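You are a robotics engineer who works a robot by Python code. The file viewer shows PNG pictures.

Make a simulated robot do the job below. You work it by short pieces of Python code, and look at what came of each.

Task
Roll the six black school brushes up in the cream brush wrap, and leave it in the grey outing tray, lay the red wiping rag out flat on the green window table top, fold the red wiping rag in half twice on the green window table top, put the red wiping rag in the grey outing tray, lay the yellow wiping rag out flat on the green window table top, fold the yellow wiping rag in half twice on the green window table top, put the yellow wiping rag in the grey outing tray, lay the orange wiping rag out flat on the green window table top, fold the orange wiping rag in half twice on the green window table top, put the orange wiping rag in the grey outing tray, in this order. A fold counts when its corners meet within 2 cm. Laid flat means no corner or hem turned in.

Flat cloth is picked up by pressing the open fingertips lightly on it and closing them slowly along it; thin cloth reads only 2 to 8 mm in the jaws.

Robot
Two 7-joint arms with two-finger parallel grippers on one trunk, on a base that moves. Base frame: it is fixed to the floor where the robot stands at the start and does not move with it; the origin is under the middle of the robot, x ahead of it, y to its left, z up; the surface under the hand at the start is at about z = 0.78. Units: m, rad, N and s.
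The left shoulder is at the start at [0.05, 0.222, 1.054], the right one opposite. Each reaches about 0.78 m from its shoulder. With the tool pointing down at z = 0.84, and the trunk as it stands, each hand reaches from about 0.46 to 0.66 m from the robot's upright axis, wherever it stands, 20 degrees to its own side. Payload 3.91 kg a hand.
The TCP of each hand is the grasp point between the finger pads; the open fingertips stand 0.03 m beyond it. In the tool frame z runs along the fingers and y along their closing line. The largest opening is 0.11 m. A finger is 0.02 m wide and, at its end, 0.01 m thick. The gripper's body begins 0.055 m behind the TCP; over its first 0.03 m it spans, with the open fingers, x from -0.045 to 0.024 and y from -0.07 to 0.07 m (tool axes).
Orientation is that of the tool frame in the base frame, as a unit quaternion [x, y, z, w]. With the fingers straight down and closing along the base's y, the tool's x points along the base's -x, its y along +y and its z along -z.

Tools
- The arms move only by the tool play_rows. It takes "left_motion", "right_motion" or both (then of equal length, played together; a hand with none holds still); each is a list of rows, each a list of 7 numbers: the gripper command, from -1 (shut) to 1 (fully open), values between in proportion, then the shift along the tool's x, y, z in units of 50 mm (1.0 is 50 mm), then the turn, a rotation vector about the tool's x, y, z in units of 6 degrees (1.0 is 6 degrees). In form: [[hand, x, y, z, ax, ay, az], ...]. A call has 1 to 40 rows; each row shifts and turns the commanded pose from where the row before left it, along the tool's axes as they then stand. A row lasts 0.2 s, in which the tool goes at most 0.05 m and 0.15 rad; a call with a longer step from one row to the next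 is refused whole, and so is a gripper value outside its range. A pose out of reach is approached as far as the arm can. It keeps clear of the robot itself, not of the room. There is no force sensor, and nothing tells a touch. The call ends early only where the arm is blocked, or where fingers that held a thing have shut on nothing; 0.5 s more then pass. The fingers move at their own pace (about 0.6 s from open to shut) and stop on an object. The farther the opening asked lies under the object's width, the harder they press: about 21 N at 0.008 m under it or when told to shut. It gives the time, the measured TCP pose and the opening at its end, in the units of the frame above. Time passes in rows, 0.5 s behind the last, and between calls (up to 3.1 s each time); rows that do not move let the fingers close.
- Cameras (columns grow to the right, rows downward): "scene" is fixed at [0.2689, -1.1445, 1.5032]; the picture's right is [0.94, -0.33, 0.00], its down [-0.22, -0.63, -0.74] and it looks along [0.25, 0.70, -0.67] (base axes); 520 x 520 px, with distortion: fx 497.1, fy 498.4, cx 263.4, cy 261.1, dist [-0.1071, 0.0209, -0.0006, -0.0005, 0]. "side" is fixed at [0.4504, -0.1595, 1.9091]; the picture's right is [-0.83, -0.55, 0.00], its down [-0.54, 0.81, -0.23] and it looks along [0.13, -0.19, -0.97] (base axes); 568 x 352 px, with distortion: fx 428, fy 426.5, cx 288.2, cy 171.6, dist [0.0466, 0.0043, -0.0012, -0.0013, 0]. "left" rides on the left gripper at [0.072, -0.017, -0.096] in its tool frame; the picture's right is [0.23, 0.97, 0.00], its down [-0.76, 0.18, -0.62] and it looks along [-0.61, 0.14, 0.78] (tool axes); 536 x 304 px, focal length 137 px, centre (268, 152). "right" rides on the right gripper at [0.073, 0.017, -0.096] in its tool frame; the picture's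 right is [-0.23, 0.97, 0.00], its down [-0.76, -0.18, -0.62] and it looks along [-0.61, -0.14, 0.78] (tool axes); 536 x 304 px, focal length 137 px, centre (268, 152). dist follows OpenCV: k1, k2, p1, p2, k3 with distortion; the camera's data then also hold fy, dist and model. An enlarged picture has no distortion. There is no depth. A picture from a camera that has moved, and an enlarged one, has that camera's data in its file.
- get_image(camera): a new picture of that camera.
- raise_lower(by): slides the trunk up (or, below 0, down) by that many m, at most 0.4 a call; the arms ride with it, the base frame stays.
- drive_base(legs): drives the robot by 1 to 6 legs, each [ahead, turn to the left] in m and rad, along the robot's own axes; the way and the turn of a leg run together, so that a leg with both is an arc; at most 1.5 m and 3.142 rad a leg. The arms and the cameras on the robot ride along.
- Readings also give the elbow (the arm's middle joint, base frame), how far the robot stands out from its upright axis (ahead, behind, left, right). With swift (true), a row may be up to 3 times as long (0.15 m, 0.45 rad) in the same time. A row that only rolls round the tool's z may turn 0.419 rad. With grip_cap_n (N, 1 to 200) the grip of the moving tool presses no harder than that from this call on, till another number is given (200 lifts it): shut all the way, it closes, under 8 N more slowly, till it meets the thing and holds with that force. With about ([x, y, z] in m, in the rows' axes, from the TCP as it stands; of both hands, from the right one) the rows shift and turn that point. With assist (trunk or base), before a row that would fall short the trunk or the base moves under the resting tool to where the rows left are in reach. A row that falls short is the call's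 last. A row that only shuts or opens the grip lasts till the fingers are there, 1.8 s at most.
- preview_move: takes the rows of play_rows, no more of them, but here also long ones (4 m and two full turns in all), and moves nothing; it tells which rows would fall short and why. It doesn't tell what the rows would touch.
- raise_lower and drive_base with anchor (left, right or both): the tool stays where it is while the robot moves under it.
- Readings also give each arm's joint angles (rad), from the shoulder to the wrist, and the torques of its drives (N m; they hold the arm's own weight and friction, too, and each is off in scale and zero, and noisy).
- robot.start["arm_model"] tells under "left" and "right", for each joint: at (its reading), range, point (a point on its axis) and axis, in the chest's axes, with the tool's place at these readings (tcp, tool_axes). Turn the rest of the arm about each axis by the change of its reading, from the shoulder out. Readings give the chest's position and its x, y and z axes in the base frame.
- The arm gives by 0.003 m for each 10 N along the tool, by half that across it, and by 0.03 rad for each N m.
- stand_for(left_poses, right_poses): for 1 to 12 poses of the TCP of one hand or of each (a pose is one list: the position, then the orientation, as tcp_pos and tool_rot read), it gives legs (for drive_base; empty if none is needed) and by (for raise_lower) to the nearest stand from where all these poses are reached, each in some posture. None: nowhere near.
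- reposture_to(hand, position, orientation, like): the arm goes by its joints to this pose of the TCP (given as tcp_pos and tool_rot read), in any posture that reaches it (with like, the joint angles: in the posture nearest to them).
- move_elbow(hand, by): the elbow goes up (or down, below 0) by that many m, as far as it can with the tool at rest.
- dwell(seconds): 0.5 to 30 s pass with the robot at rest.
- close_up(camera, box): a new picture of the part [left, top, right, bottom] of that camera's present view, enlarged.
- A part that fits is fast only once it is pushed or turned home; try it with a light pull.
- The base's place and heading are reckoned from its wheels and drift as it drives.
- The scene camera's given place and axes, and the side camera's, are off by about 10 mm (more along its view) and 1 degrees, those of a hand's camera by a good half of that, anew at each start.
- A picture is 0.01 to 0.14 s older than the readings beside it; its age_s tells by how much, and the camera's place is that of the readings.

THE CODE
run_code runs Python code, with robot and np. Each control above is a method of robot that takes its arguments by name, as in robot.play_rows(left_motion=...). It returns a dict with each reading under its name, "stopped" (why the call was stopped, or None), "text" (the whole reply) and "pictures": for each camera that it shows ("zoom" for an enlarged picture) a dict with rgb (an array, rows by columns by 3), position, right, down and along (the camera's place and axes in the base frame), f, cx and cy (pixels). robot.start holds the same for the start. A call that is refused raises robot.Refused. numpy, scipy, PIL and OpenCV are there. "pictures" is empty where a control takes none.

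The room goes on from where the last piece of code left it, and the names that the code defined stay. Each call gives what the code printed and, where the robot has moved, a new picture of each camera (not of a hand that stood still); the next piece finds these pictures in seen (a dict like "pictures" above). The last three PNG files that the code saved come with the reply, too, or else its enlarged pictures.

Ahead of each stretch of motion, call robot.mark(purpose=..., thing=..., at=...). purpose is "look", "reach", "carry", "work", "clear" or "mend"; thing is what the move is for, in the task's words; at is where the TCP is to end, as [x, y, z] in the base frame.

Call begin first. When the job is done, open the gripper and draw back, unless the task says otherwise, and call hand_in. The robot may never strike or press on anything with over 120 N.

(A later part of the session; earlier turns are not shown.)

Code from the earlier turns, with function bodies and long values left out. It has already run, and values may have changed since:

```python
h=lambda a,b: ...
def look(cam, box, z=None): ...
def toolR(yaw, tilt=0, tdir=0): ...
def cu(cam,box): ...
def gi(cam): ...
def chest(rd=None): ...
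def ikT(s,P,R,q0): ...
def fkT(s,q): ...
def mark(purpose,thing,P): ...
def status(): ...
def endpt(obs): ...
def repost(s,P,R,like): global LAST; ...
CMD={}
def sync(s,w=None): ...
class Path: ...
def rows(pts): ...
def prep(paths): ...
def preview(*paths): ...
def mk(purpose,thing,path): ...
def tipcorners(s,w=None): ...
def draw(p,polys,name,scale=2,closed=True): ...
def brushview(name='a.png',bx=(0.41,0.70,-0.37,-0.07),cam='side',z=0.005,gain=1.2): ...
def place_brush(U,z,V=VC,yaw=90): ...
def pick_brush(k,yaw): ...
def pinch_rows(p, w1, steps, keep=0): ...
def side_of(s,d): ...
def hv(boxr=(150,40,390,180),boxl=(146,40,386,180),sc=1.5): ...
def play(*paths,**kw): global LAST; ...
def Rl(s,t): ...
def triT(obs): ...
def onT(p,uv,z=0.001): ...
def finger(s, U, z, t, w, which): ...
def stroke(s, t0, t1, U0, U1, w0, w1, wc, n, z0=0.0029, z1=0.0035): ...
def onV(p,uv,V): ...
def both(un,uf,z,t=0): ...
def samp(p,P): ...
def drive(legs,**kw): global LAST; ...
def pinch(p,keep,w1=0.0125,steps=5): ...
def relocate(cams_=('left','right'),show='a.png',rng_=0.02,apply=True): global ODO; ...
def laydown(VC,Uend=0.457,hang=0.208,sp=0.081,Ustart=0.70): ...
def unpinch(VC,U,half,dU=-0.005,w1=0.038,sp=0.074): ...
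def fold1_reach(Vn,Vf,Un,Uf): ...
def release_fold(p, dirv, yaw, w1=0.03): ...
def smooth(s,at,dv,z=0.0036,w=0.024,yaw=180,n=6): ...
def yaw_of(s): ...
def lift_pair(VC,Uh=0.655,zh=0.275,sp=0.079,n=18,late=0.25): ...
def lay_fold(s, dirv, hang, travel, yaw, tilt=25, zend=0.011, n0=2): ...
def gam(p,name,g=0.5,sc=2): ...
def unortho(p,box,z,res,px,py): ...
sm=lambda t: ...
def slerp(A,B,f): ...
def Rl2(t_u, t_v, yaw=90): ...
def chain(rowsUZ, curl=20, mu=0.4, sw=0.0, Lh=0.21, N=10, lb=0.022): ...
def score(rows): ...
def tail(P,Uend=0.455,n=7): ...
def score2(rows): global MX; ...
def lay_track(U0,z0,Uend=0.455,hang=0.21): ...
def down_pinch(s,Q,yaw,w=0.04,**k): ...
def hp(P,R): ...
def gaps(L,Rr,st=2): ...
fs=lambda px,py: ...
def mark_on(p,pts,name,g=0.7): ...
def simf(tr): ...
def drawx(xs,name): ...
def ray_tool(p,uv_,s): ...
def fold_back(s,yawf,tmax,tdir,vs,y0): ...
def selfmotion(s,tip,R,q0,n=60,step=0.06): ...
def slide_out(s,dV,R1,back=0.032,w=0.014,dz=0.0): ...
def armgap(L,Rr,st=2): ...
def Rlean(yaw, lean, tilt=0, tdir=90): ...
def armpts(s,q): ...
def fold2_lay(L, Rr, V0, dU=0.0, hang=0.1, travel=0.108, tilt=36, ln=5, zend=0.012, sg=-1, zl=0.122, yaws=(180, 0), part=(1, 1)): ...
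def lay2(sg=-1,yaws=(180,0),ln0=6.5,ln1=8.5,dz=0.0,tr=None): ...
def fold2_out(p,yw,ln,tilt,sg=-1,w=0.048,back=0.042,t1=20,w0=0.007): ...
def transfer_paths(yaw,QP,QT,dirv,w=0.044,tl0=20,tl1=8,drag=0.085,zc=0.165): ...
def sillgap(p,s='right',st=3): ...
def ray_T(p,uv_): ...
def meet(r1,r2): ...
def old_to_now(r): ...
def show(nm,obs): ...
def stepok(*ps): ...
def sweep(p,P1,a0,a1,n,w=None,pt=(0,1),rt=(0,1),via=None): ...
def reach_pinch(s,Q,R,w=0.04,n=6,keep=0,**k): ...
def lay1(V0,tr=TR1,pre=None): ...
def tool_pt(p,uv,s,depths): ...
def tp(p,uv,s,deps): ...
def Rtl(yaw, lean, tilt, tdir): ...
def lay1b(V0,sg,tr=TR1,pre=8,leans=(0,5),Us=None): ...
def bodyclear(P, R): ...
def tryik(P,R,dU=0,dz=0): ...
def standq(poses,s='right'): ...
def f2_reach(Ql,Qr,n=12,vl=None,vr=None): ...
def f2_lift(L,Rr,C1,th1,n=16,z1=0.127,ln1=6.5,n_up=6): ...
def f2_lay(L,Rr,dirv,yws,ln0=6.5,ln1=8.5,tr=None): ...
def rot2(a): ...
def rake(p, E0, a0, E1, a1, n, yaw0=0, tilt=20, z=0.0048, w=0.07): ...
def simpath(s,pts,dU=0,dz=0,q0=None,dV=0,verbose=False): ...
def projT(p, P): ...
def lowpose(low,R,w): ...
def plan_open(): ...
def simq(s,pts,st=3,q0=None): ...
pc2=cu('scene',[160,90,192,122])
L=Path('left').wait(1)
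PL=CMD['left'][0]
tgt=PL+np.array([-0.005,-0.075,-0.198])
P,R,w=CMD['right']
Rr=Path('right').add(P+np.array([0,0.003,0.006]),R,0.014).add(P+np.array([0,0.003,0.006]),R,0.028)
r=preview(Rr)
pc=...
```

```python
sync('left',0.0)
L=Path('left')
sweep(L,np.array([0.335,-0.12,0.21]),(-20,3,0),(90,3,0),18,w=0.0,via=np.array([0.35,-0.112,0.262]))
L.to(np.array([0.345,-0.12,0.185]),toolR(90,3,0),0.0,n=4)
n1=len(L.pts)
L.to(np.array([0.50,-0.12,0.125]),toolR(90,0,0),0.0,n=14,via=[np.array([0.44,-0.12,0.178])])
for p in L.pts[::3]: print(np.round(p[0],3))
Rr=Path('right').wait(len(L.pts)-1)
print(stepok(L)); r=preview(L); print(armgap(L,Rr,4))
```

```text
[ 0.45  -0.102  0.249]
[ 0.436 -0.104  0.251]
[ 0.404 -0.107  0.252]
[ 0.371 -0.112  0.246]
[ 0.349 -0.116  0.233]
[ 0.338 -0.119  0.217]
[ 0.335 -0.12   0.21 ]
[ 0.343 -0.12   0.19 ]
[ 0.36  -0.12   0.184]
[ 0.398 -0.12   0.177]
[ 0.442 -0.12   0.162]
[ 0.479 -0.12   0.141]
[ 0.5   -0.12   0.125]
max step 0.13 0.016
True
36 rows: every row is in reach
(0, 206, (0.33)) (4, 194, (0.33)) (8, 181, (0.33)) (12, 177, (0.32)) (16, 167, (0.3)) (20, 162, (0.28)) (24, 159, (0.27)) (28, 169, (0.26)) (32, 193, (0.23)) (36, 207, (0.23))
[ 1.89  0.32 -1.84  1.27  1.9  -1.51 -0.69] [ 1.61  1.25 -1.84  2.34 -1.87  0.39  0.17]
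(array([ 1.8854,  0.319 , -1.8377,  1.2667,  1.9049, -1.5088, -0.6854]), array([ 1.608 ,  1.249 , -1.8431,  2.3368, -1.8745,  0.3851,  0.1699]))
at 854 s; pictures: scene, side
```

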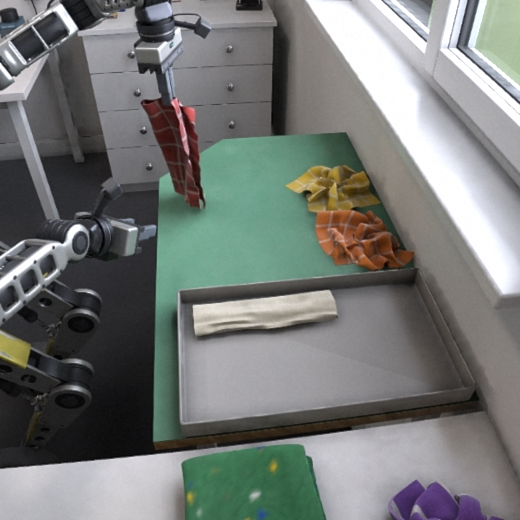

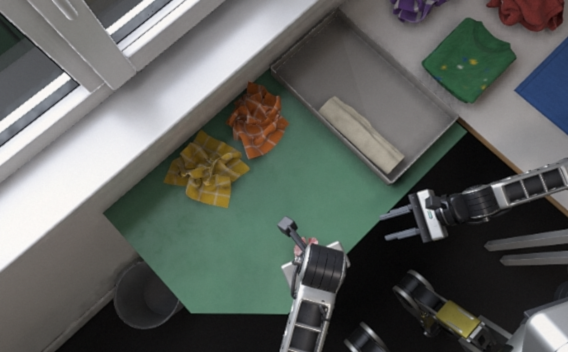

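```python
L=Path('left')
sweep(L,np.array([0.33,-0.12,0.24]),(-20,3,0),(90,3,0),17,w=0.0,via=np.array([0.36,-0.112,0.256]))
L.to(np.array([0.345,-0.12,0.185]),toolR(90,3,0),0.0,n=5,via=[np.array([0.33,-0.12,0.19])])
L.to(np.array([0.50,-0.12,0.125]),toolR(90,0,0),0.0,n=14,via=[np.array([0.44,-0.12,0.178])])
print(stepok(L)); r=preview(L)
if 'every row' in r['text']:
    mk('mend','red wiping rag',L); play(L)
    pb=gi('right'); gam(pb,'a.png',0.6,2)
    pc=cu('scene',[120,120,250,250]); gam(pc,'b.png',0.7,2)
    pa=cu('left',[165,35,365,175]); gam(pa,'c.png',0.8,2)
```

```text
max step 0.138 0.016
True
36 rows: every row is in reach
left tip [ 0.5001 -0.1199  0.1257] err mm [0.1 0.1 0.7] rot err [ 0.3 -0.2  0.1] w 0.0028 q [ 1.88  0.32 -1.84  1.27  1.9  -1.51 -0.68] tq [14.02, 0.65, 5.03, -2.14]
at 863 s; pictures: scene, left, side, a.png, b.png, c.png
```

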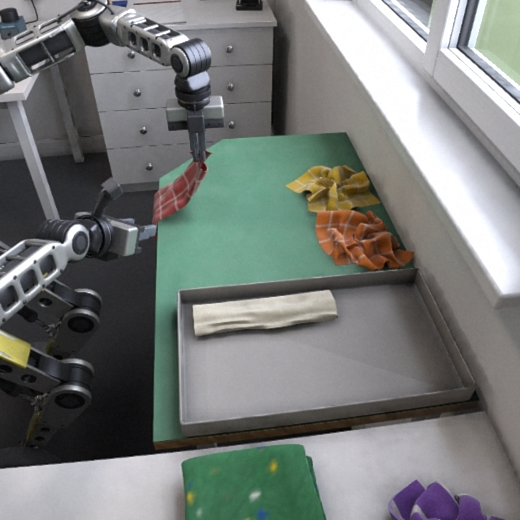

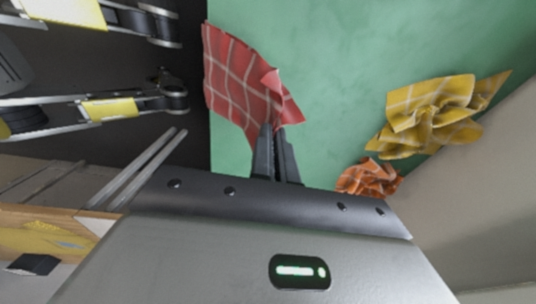

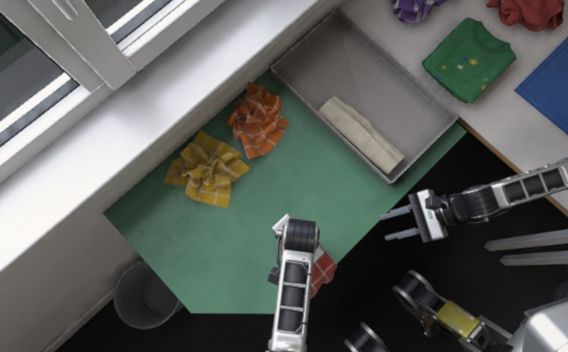

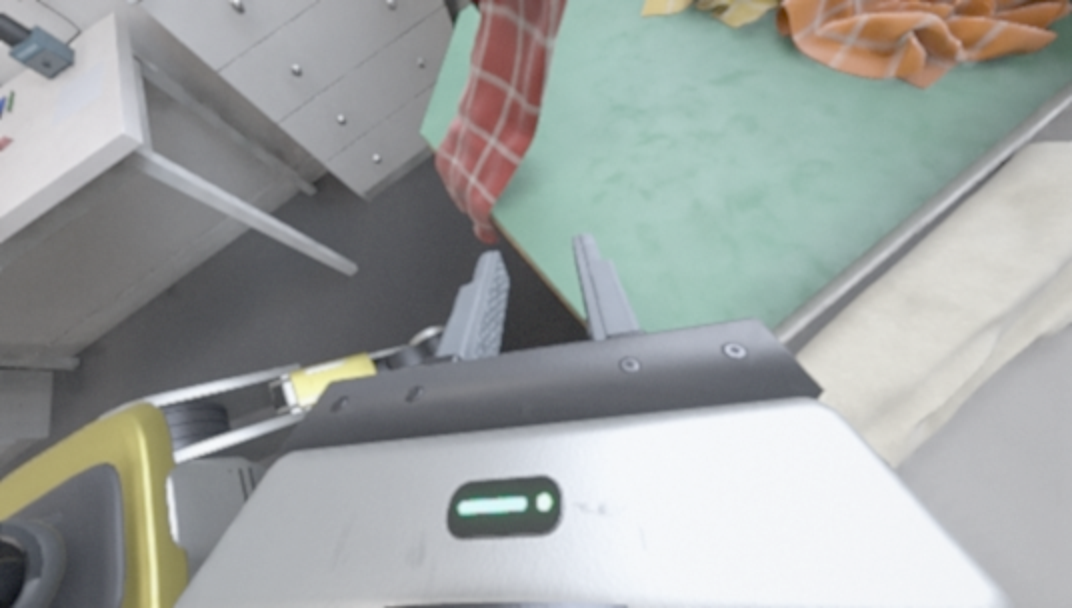

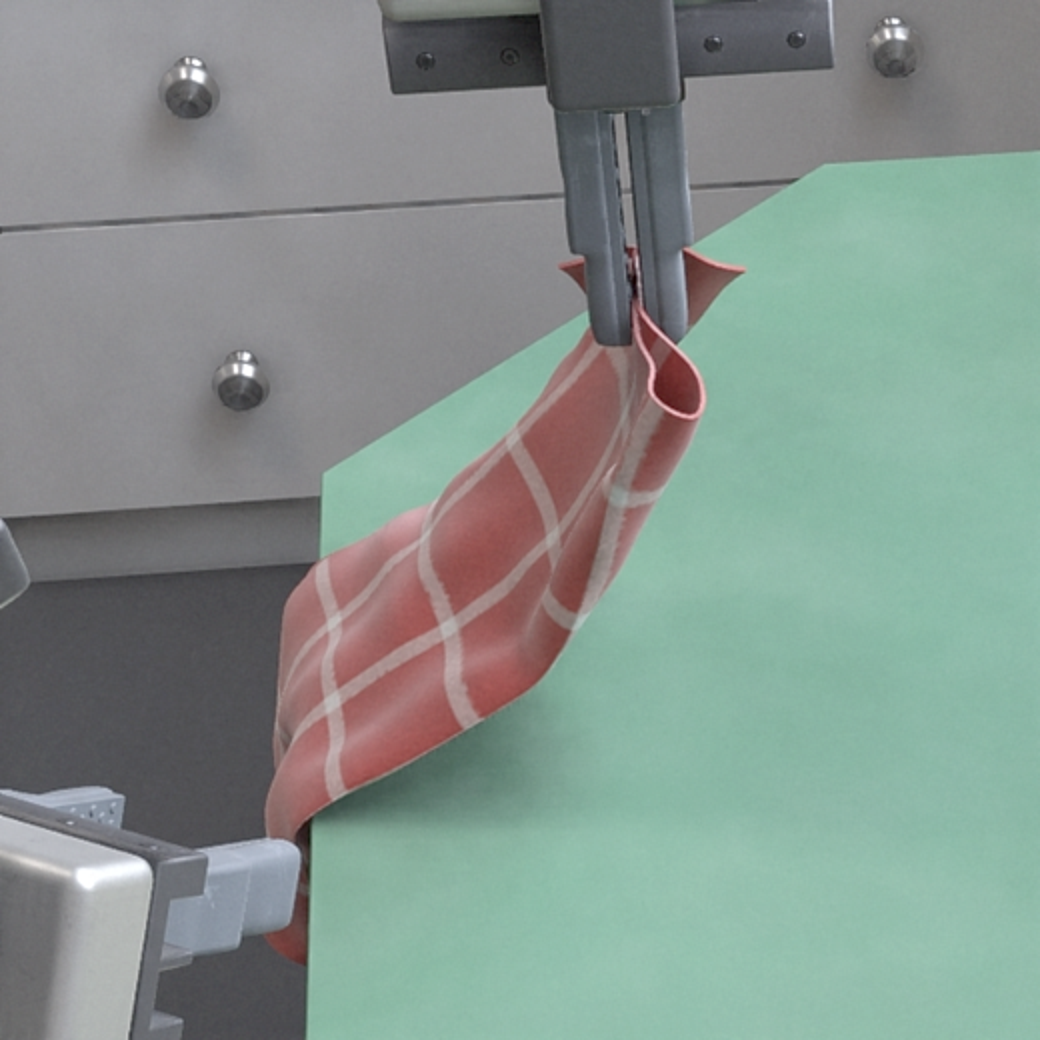

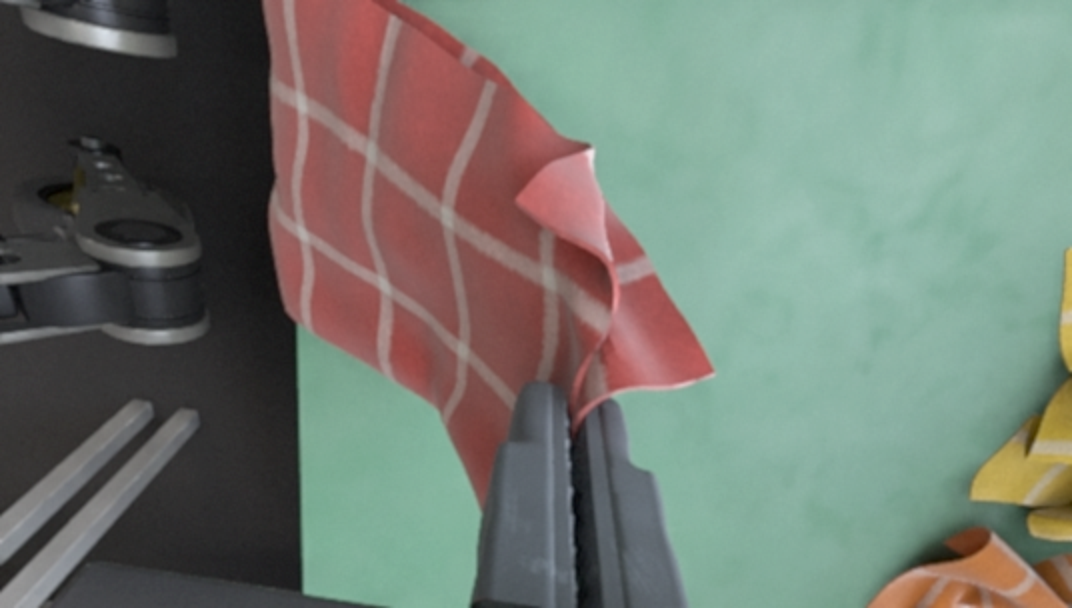

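```python
L=Path('left').to(np.array([0.562,-0.12,0.08]),toolR(90,-12,0),0.0,n=9,via=[np.array([0.54,-0.12,0.105])])
print(stepok(L)); r=preview(L)
if 'every row' in r['text']:
    mk('mend','red wiping rag',L); play(L)
    pb=cu('right',[180,0,340,140]); gam(pb,'a.png',0.6,2)
    pc=cu('scene',[130,140,250,260]); gam(pc,'b.png',0.7,2)
    pa=gi('left'); gam(pa,'c.png',0.8,2)
```

```text
max step 0.023 0.012
True
9 rows: left hand would fall short: row 9 (row 9: the arm is stretched; short by 0.006 m and 0.017 rad; no clear posture reaches the last pose from here; it does with the base 0.1 m ahead and 0.0 to the left; it does with the tool turned by [-0.105, -0.506, 0.0] rad about the base axes; with assist the robot looks for a place from which the rows are in reach)
at 863 s; pictures: scene, side
```

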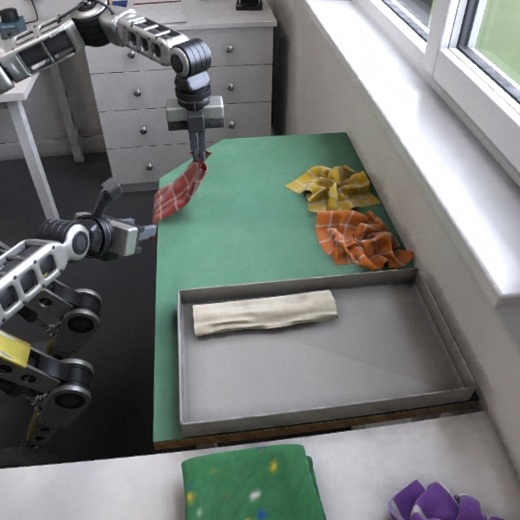

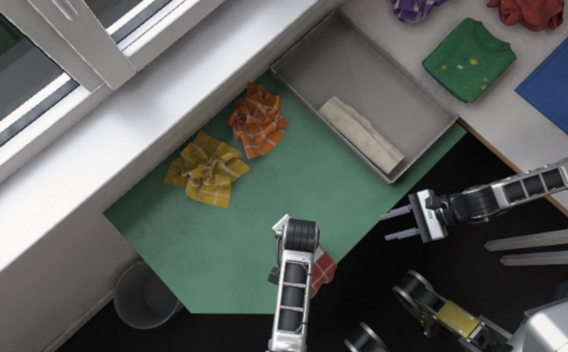

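```python
L=Path('left').to(np.array([0.560,-0.12,0.08]),toolR(90,0,0),0.0,n=9,via=[np.array([0.54,-0.12,0.105])])
print(stepok(L)); r=preview(L)
if 'every row' in r['text']:
    mk('mend','red wiping rag',L); play(L)
    pb=cu('right',[180,0,340,140]); gam(pb,'a.png',0.6,2)
    pc=cu('scene',[130,140,250,260]); gam(pc,'b.png',0.7,2)
    pa=gi('left'); gam(pa,'c.png',0.8,2)
```

```text
max step 0.0 0.011
True
9 rows: every row is in reach
left tip [ 0.5595 -0.12    0.0803] err mm [-0.5  0.   0.3] rot err [ 0.3 -0.1  0.1] w 0.0028 q [ 1.75  0.15 -1.87  0.86  1.88 -1.48 -0.91] tq [15.63, 0.71, 3.93, -1.31]
at 865 s; pictures: scene, left, side, a.png, b.png, c.png
```

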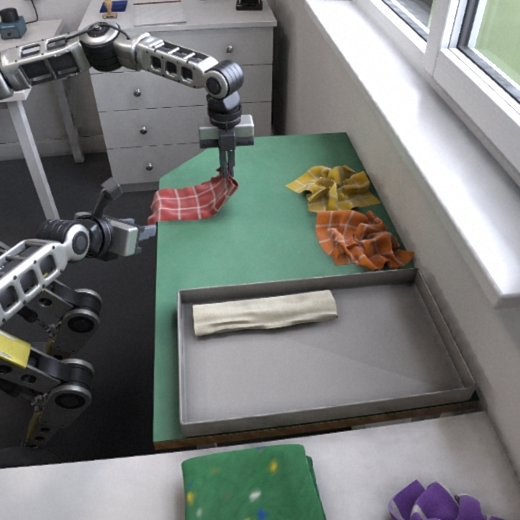

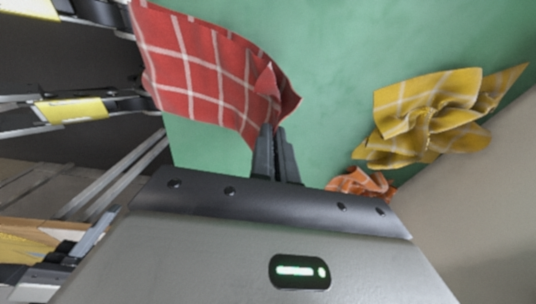

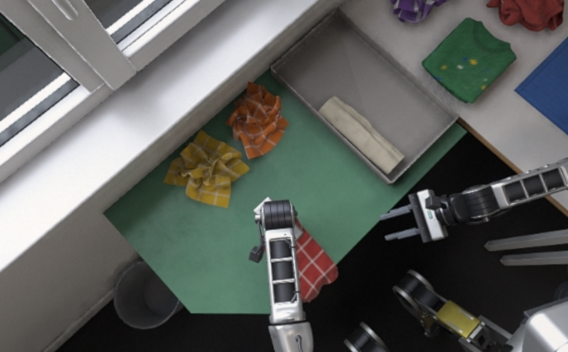

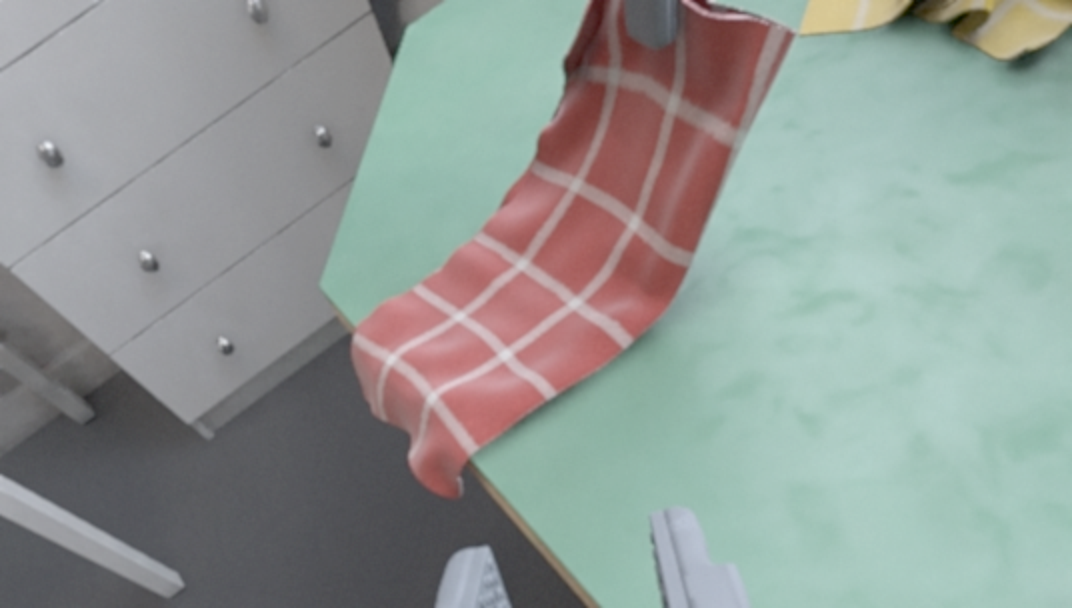

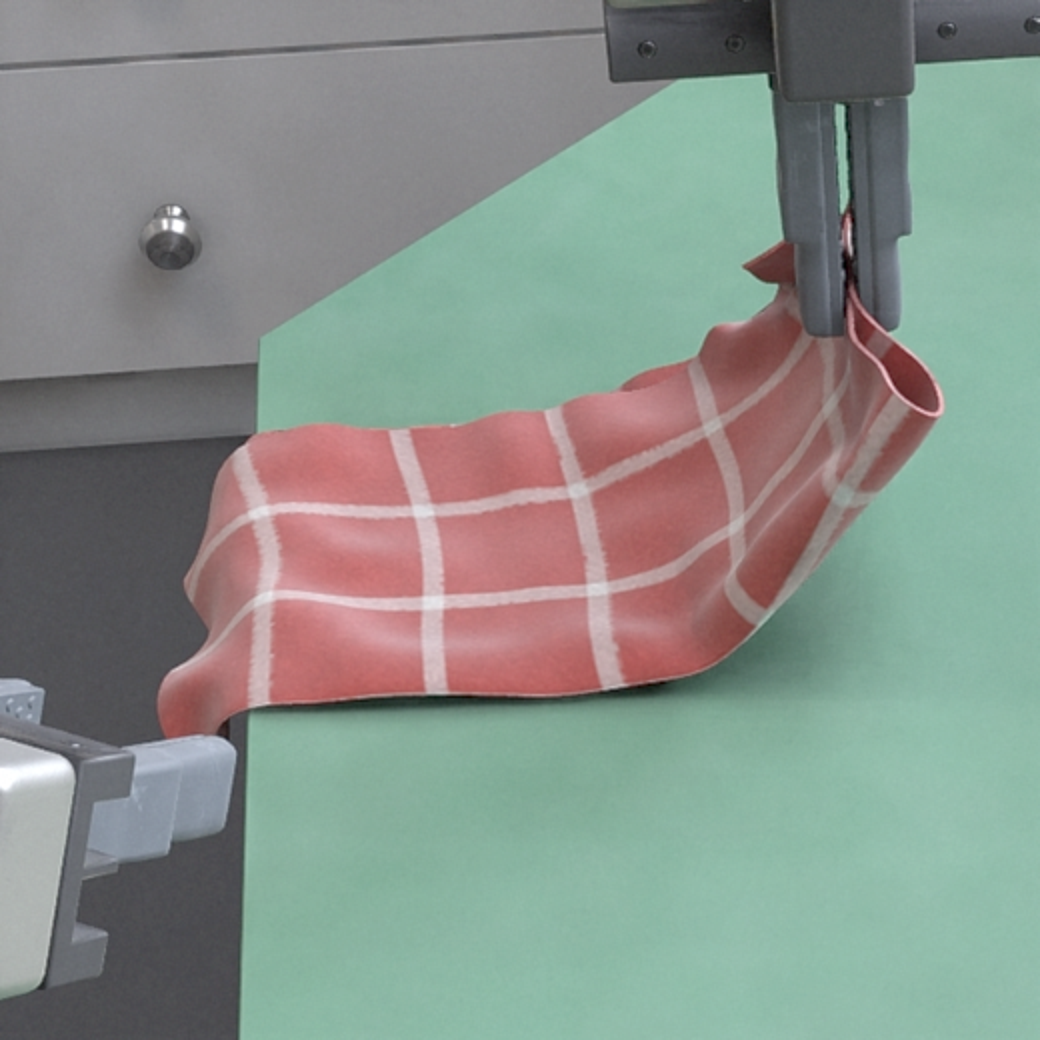

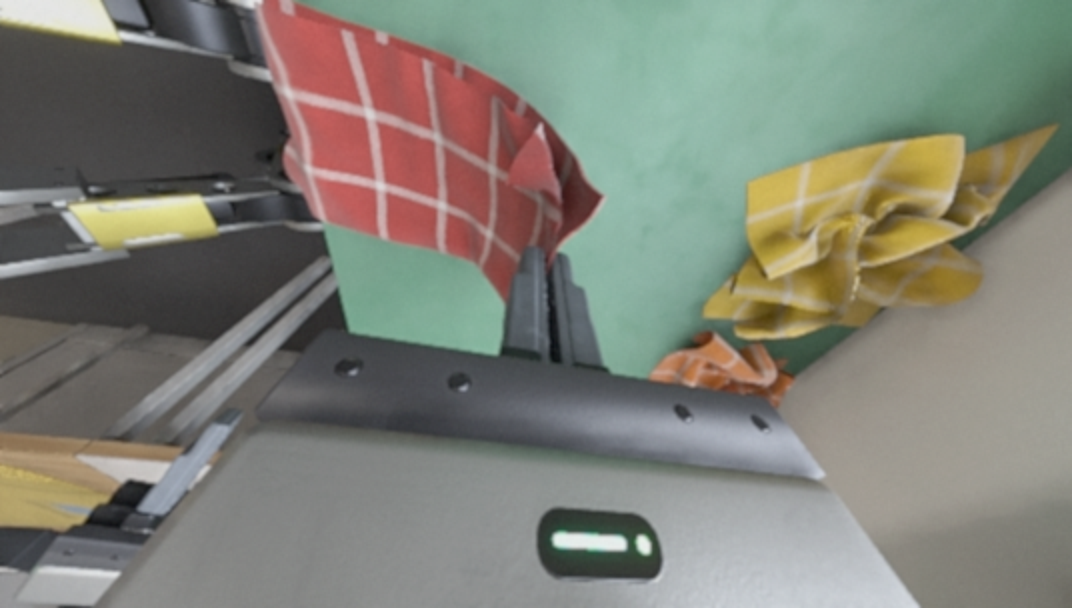

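```python
for nm,a,b in [('s1 spine',(475,448),(258,703)),('s2 spine',(550,392),(435,690)),('s3 spine',(628,342),(610,685)),('s1 open',(358,340),(241,450)),('s2 open',(417,290),(400,432)),('s3 open',(478,236),(554,410)),('s1x',(432,397),(265,597)),('s1y',(390,360),(258,512))]:
    print(nm,triT([(pb,h(*a)),(pc,h(*b))]))
print('c2?',[onT(pb,h(385,420),z) for z in (-0.015,-0.025)])
```

```text
s1 spine (array([ 0.4013, -0.1627,  0.004 ]), array([0.0008, 0.0008]))
s2 spine (array([ 0.4468, -0.1645,  0.0055]), array([0.001, 0.001]))
s3 spine (array([ 0.4917, -0.169 ,  0.0062]), array([0.0007, 0.0007]))
s1 open (array([ 0.3933, -0.048 ,  0.0014]), array([0.0003, 0.0003]))
s2 open (array([ 0.4372, -0.0446,  0.0017]), array([0.0001, 0.0001]))
s3 open (array([ 0.4806, -0.0496,  0.0093]), array([0.0003, 0.0003]))
s1x (array([ 0.4022, -0.1212,  0.006 ]), array([0.0003, 0.0003]))
s1y (array([ 0.399 , -0.079 ,  0.0032]), array([0.0004, 0.0004]))
c2? [array([ 0.3777, -0.0905, -0.015 ]), array([ 0.3783, -0.0792, -0.025 ])]
at 865 s; pictures: none, as the robot has not moved
```

```python
L=Path('left').to(np.array([0.572,-0.116,0.110]),toolR(92,6,2),0.0,n=6,via=[np.array([0.575,-0.118,0.092])])
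print(stepok(L)); r=preview(L)
if 'every row' in r['text']:
    mk('mend','red wiping rag',L); play(L)
    pb=cu('right',[180,0,340,140]); gam(pb,'a.png',0.6,2)
    pc=cu('scene',[130,140,250,260]); gam(pc,'b.png',0.7,2)
    pa=gi('left'); gam(pa,'c.png',0.8,2)
```

```text
max step 0.018 0.007
True
6 rows: every row is in reach
left tip [ 0.5718 -0.1151  0.1104] err mm [-0.2  0.9  0.4] rot err [-0.1  0.2  0.3] w 0.0028 q [ 1.81  0.19 -1.86  0.94  1.83 -1.44 -0.83] tq [15.1, -0.09, 4.32, -1.86]
at 867 s; pictures: scene, left, side, a.png, b.png, c.png
```

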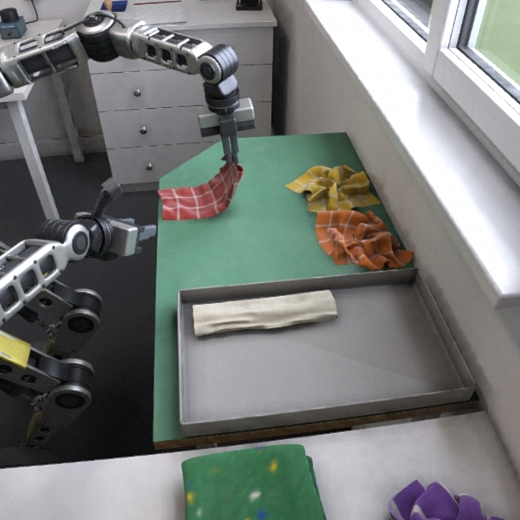

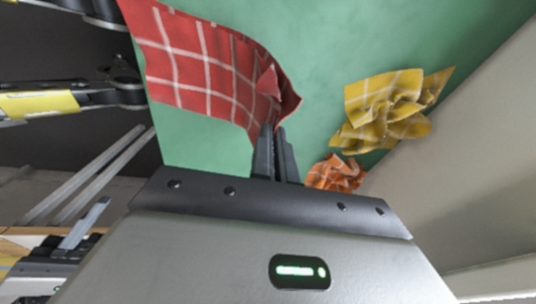

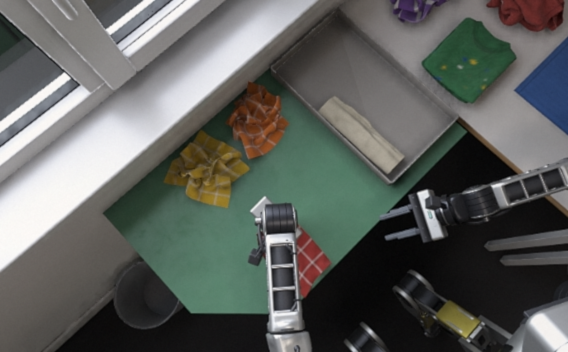

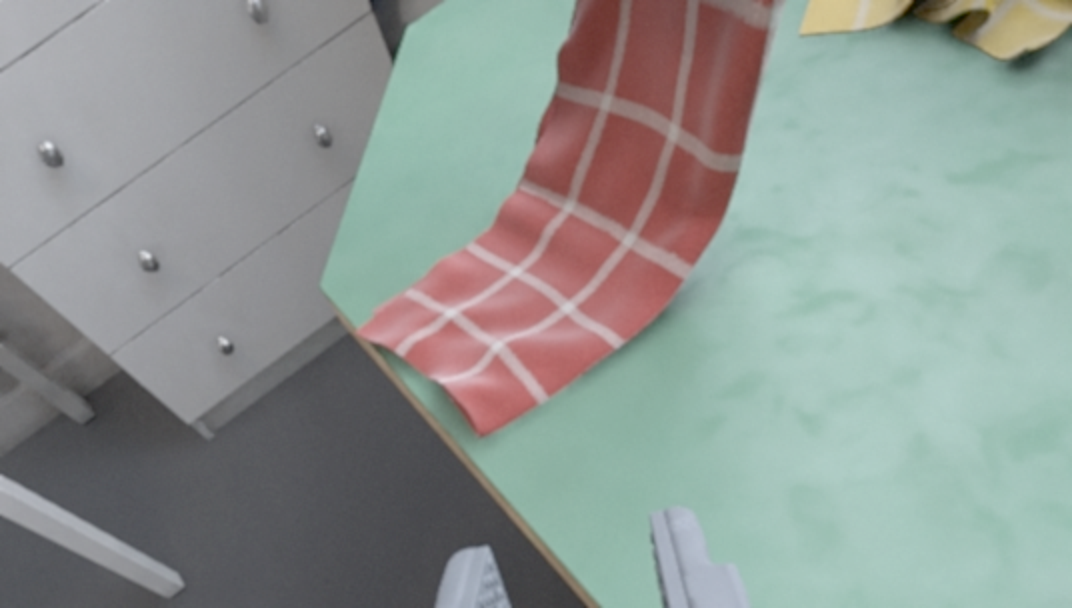

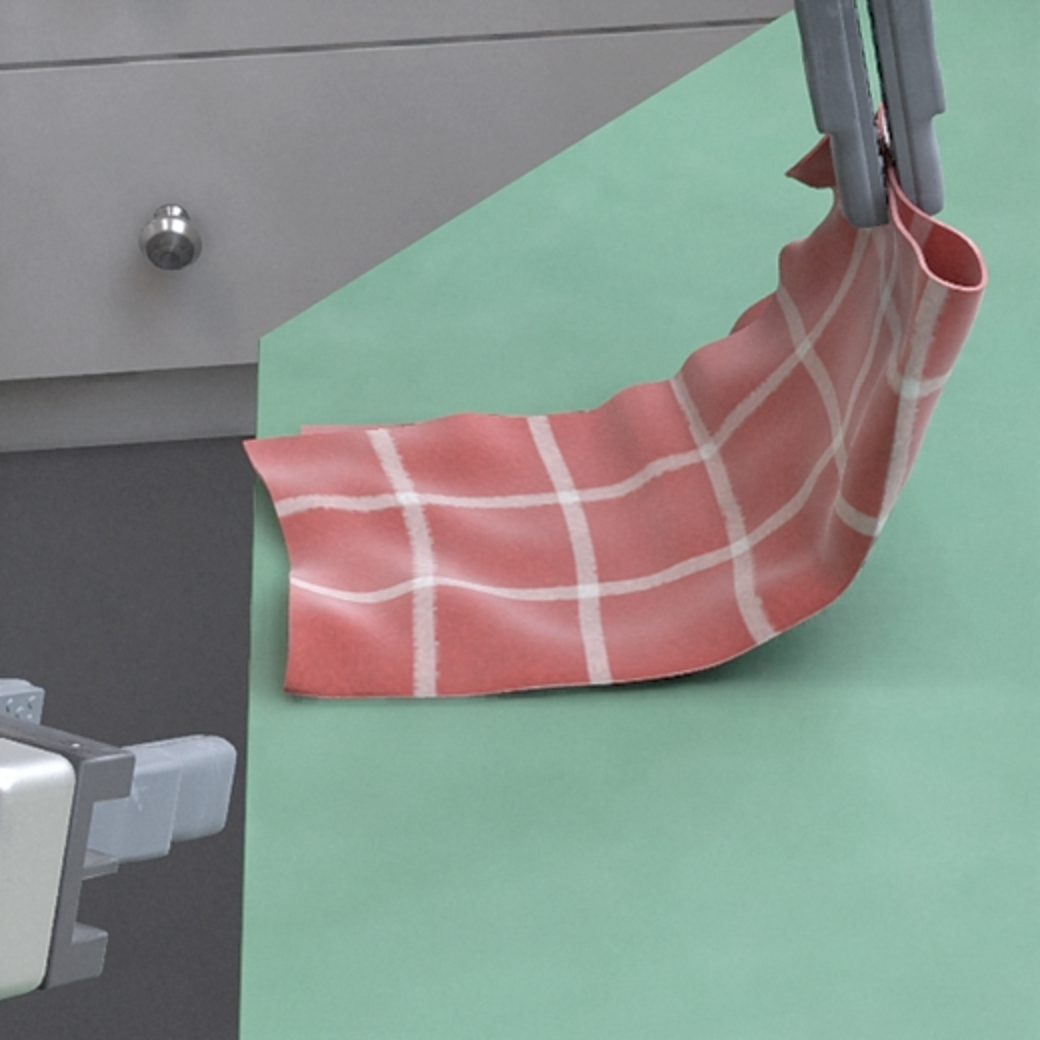

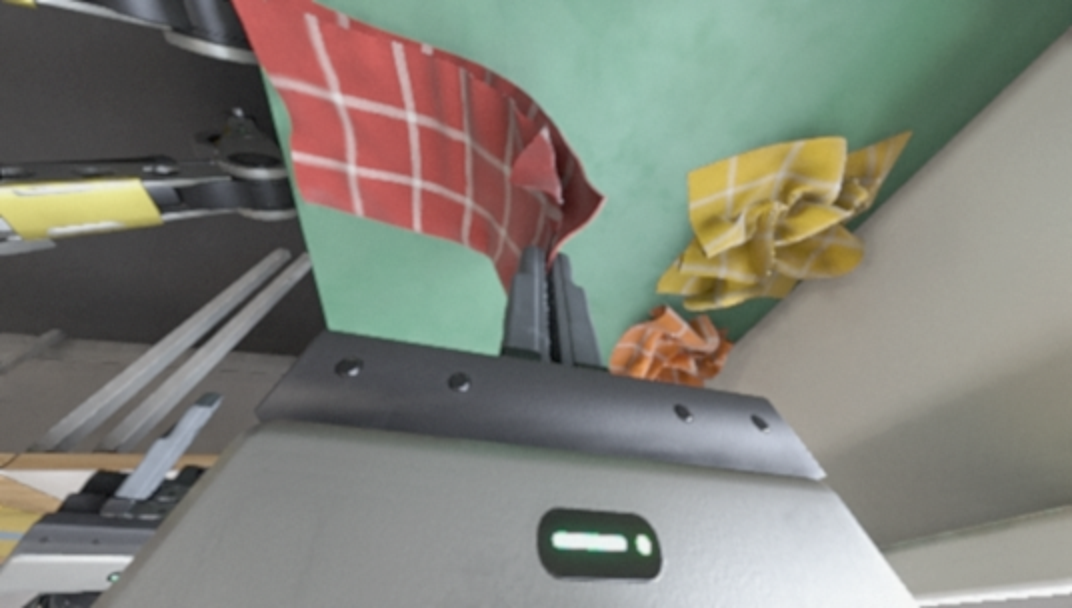

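```python
for nm,a,b in [('ml',(481,435),(285,690)),('c2',(358,333),(243,441)),('s3 spine',(690,272),(765,637)),('s3 open',(521,187),(677,378)),('s1 open',(408,291),(378,430))]:
    print(nm,triT([(pb,h(*a)),(pc,h(*b))]))
print('c1',onT(pc,h(302,427),0.001), onT(pc,h(243,441),0.003))
cen=np.array([0.527,-0.108,0.008])
L=Path('left')
for U,z,t in [(0.566,0.114,7),(0.553,0.117,9),(0.537,0.118,12),(0.520,0.117,16),(0.503,0.113,20),(0.487,0.106,25),(0.473,0.097,30),(0.462,0.087,34),(0.454,0.078,38),(0.450,0.073,40)]:
    k=len(L.pts)/10
    L.add(np.array([U,-0.115+0.007*min(1,k),z]),toolR(93,t,3),0.0)
print(stepok(L)); r=preview(L)
if 'every row' in r['text']:
    mk('work','red wiping rag',L); play(L)
    pb=cu('right',[180,0,340,140]); gam(pb,'a.png',0.6,2)
    pc=cu('scene',[130,140,250,260]); gam(pc,'b.png',0.7,2)
    pa=gi('left'); gam(pa,'c.png',0.8,2)
```

```text
ml (array([ 0.4079, -0.1578,  0.0035]), array([0.0007, 0.0007]))
c2 (array([ 0.3949, -0.0525,  0.0077]), array([0.0001, 0.0001]))
s3 spine (array([ 0.5325, -0.1664,  0.016 ]), array([0.0006, 0.0006]))
s3 open (array([ 0.5153, -0.045 ,  0.0141]), array([0.0003, 0.0003]))
s1 open (array([ 0.4315, -0.0478,  0.0059]), array([0.0007, 0.0007]))
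c1 [ 0.4099 -0.038   0.001 ] [ 0.394  -0.0456  0.003 ]
max step 0.087 0.02
True
10 rows: every row is in reach
left tip [ 0.4493 -0.108   0.0737] err mm [-0.7 -0.   0.7] rot err [ 0.1 -0.   0.1] w 0.0028 q [ 1.98  0.49 -2.11  2.17  0.95 -1.23  0.33] tq [10.36, 0.56, 5.0, -1.49]
at 869 s; pictures: scene, left, side, a.png, b.png, c.png
```

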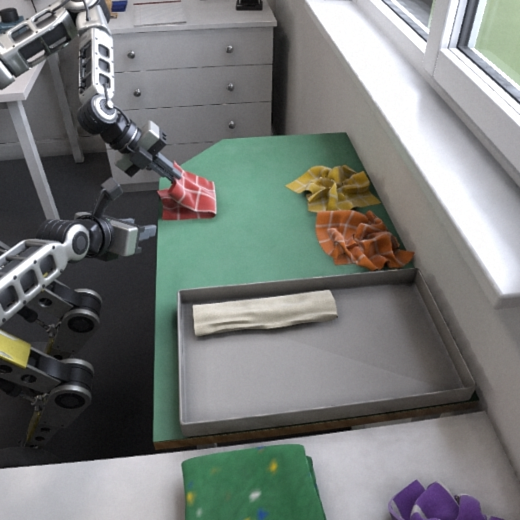

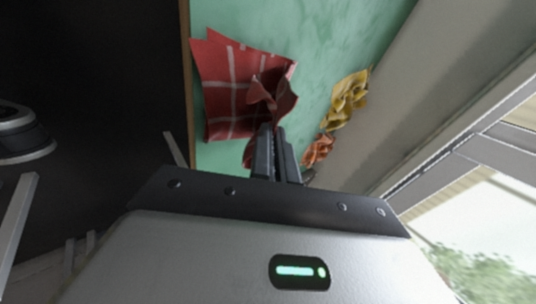

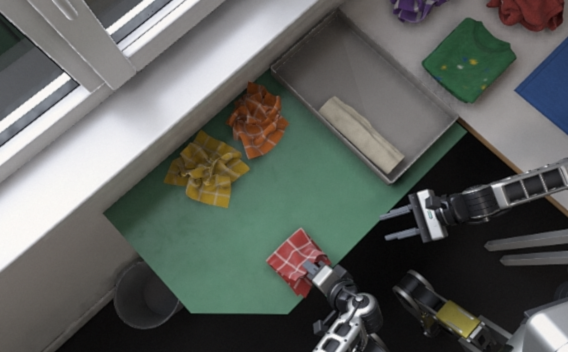

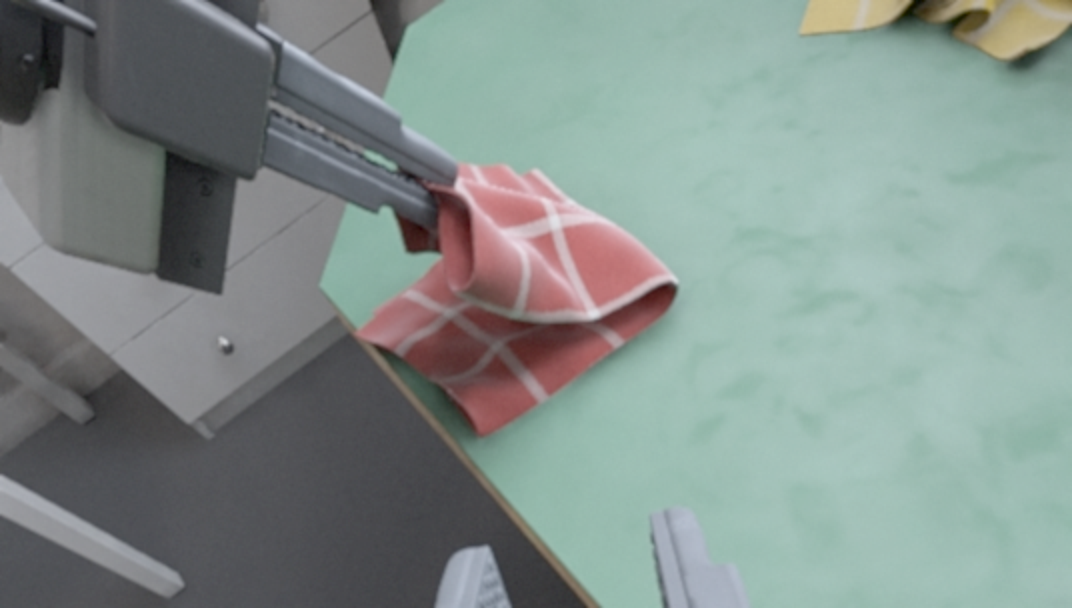

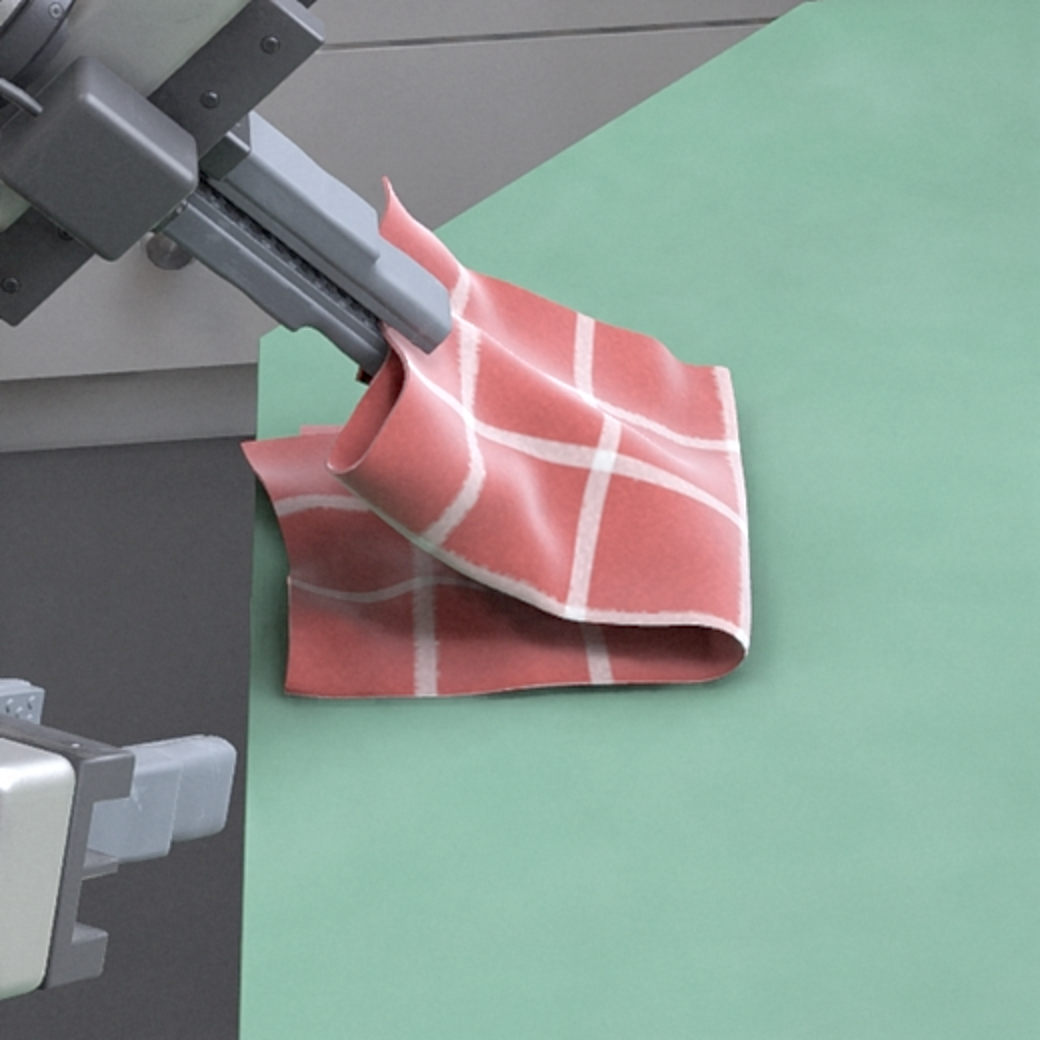

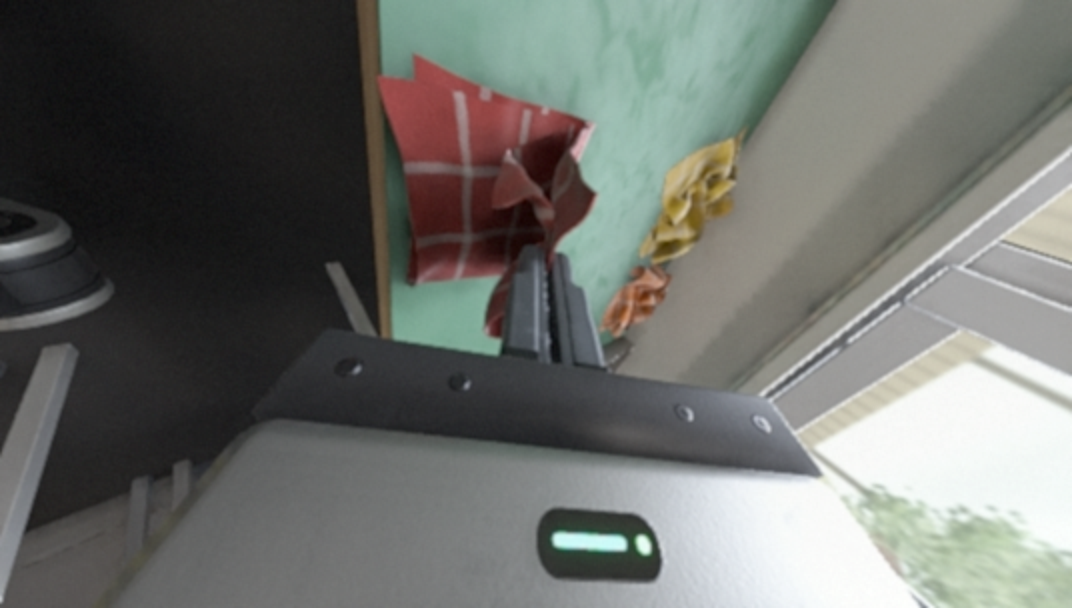

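```python
pa2=cu('left',[180,20,310,150]); gam(pa2,'a.png',0.55,2)
ps=look('side',(0.36,0.56,-0.20,-0.01)); gam(ps,'b.png',0.7,2)
print('c2',triT([(pa,h(379,76)),(pc,h(243,441))]))
print('c1',triT([(pa,h(415,54)),(pc,h(302,427))]))
print('ml',triT([(pa,h(410,284)),(pc,h(285,690))]))
print('c4',triT([(pa,h(596,194)),(pc,h(387,178))]))
print('mu',triT([(pa,h(488,332)),(pc,h(333,468))]),triT([(pb,h(457,293)),(pc,h(333,468))]))
print('c3',triT([(pa,h(494,205)),(pb,h(407,250))]))
```

```text
c2 (array([ 0.3933, -0.0494,  0.0051]), array([0.0013, 0.0013]))
c1 (array([ 0.4091, -0.0383,  0.0007]), array([0.001, 0.001]))
ml (array([ 0.4071, -0.1587,  0.0033]), array([0.0005, 0.0005]))
c4 (array([ 0.4436, -0.0615,  0.0928]), array([0.0011, 0.0011]))
mu (array([ 0.4274, -0.1535,  0.0681]), array([0.0008, 0.0008])) (array([ 0.4275, -0.1483,  0.0647]), array([0.0001, 0.0001]))
c3 (array([ 0.4305, -0.0853,  0.048 ]), array([0.0015, 0.0015]))
at 869 s; pictures: a.png, b.png
```

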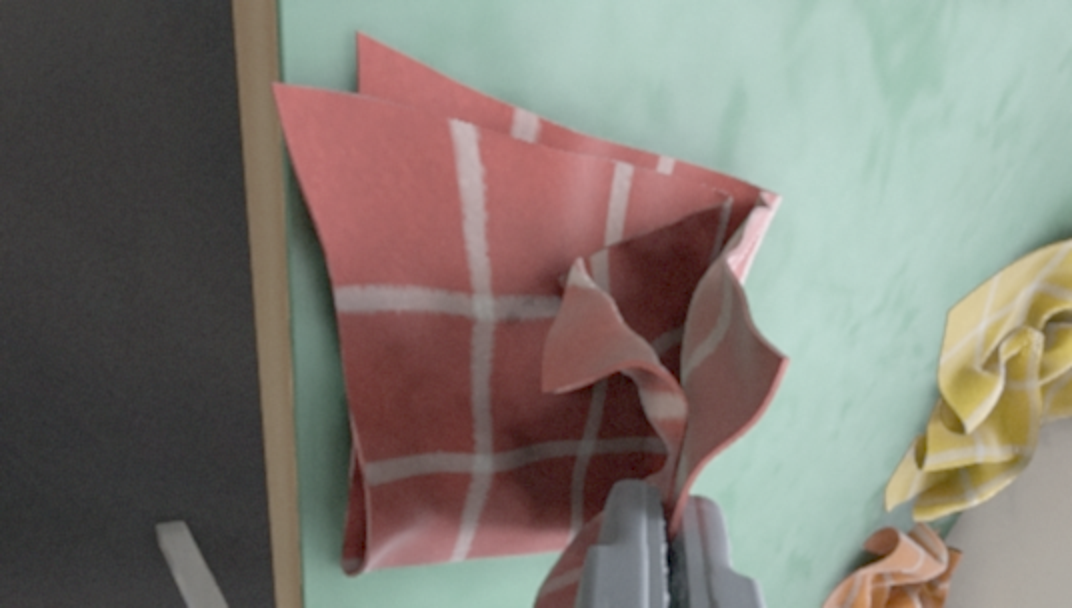

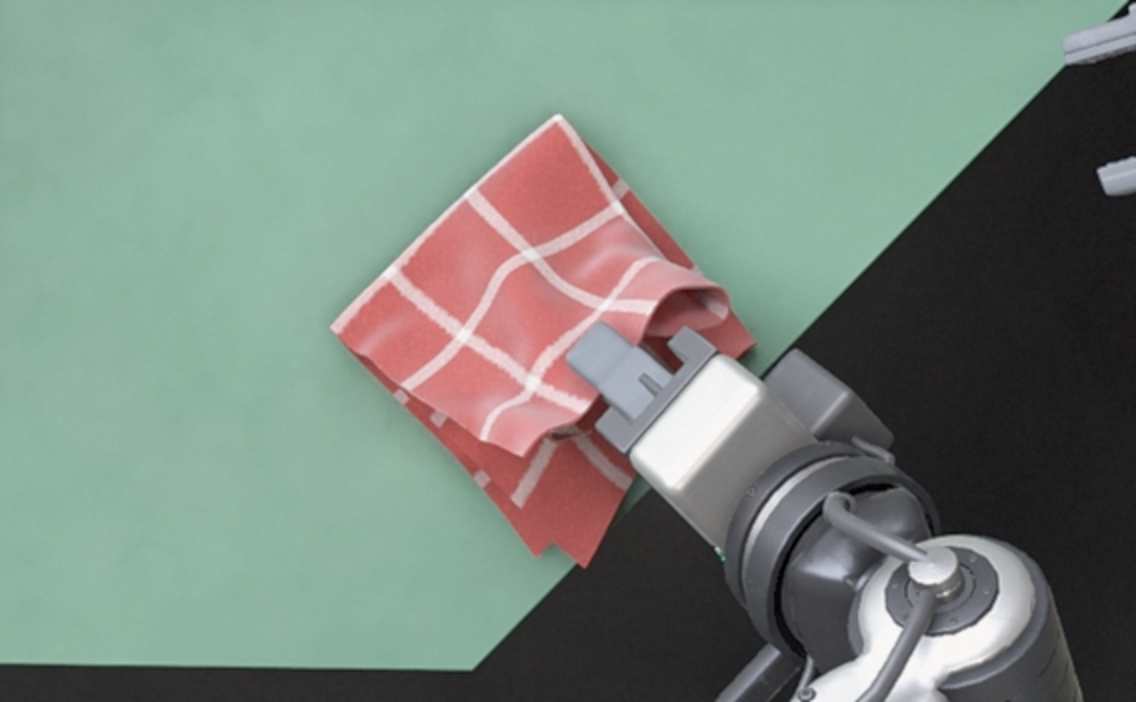

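```python
sync('left',0.0)
L=Path('left')
for U,z,t in [(0.454,0.078,38),(0.464,0.089,33),(0.480,0.102,27),(0.500,0.112,21),(0.522,0.117,15),(0.543,0.117,11),(0.560,0.114,9),(0.570,0.110,8),(0.573,0.108,8)]:
    L.add(np.array([U,-0.108-0.003*len(L.pts)/9,z]),toolR(93,t,3),0.0)
Rp=toolR(85,33,85)
edge=np.array([0.4215,-0.0405,0.0003])
tipP=edge+Rp[:,0]*0.01
print(tipP)
Rr=Path('right').wait(3)
sweep(Rr,tipP+np.array([0,-0.003,0.016]),(60,58,60),(85,33,85),13,w=0.0,via=np.array([0.39,-0.12,0.07]))
L.wait(len(Rr.pts)-len(L.pts))
print(stepok(L,Rr)); r=preview(L,Rr); print(armgap(L,Rr,2))
```

```text
[ 0.4222 -0.0321  0.0057]
max step 0.105 0.034
True
16 rows: every row is in reach
(0, 164, (0.17)) (2, 176, (0.19)) (4, 187, (0.3)) (6, 170, (0.24)) (8, 116, (0.23)) (10, 68, (0.21)) (12, 47, (0.18)) (14, 42, (0.18)) (16, 36, (0.21))
[ 1.85  0.21 -1.94  1.01  1.87 -1.37 -0.79] [ 1.55  0.06 -1.77  1.4  -1.45  0.8  -0.18]
(array([ 1.8504,  0.2141, -1.9351,  1.0073,  1.8661, -1.3714, -0.7925]), array([ 1.554 ,  0.0583, -1.7704,  1.3995, -1.4538,  0.8007, -0.1792]))
at 869 s; pictures: scene, side
```

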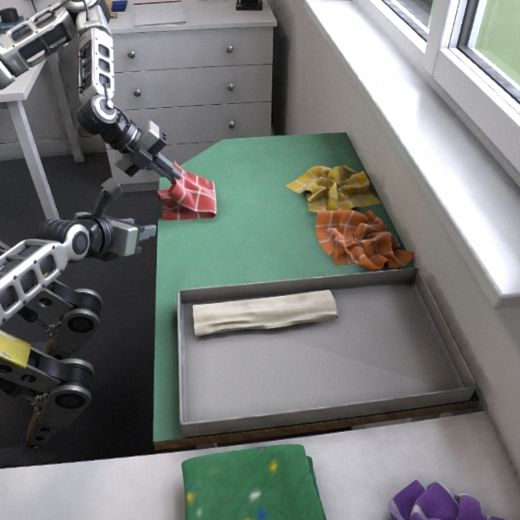

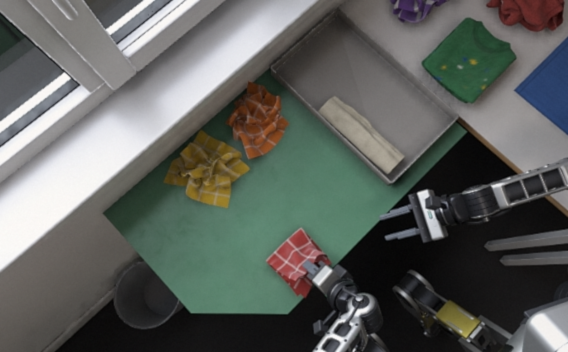

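```python
mk('mend','red wiping rag',Rr); play(L,Rr)
pb=cu('right',[190,60,350,180]); gam(pb,'a.png',0.7,2)
pc=cu('scene',[130,140,250,260]); gam(pc,'b.png',0.7,2)
pa=cu('left',[95,0,255,120]); gam(pa,'c.png',0.7,2)
```

```text
left tip [ 0.573  -0.1115  0.1078] err mm [ 0.  -0.5 -0.2] rot err [ 0.1 -0.2  0.1] w 0.0028 q [ 1.84  0.22 -1.92  1.01  1.84 -1.38 -0.78] tq [14.47, 0.56, 4.37, -1.95]
right tip [ 0.4224 -0.035   0.0222] err mm [0.2 0.2 0.5] rot err [-0.   0.1 -0. ] w 0.0 q [ 1.54  0.06 -1.76  1.4  -1.47  0.81 -0.18] tq [13.85, -0.32, 6.43, 0.1]
at 873 s; pictures: scene, right, left, side, a.png, b.png, c.png
```

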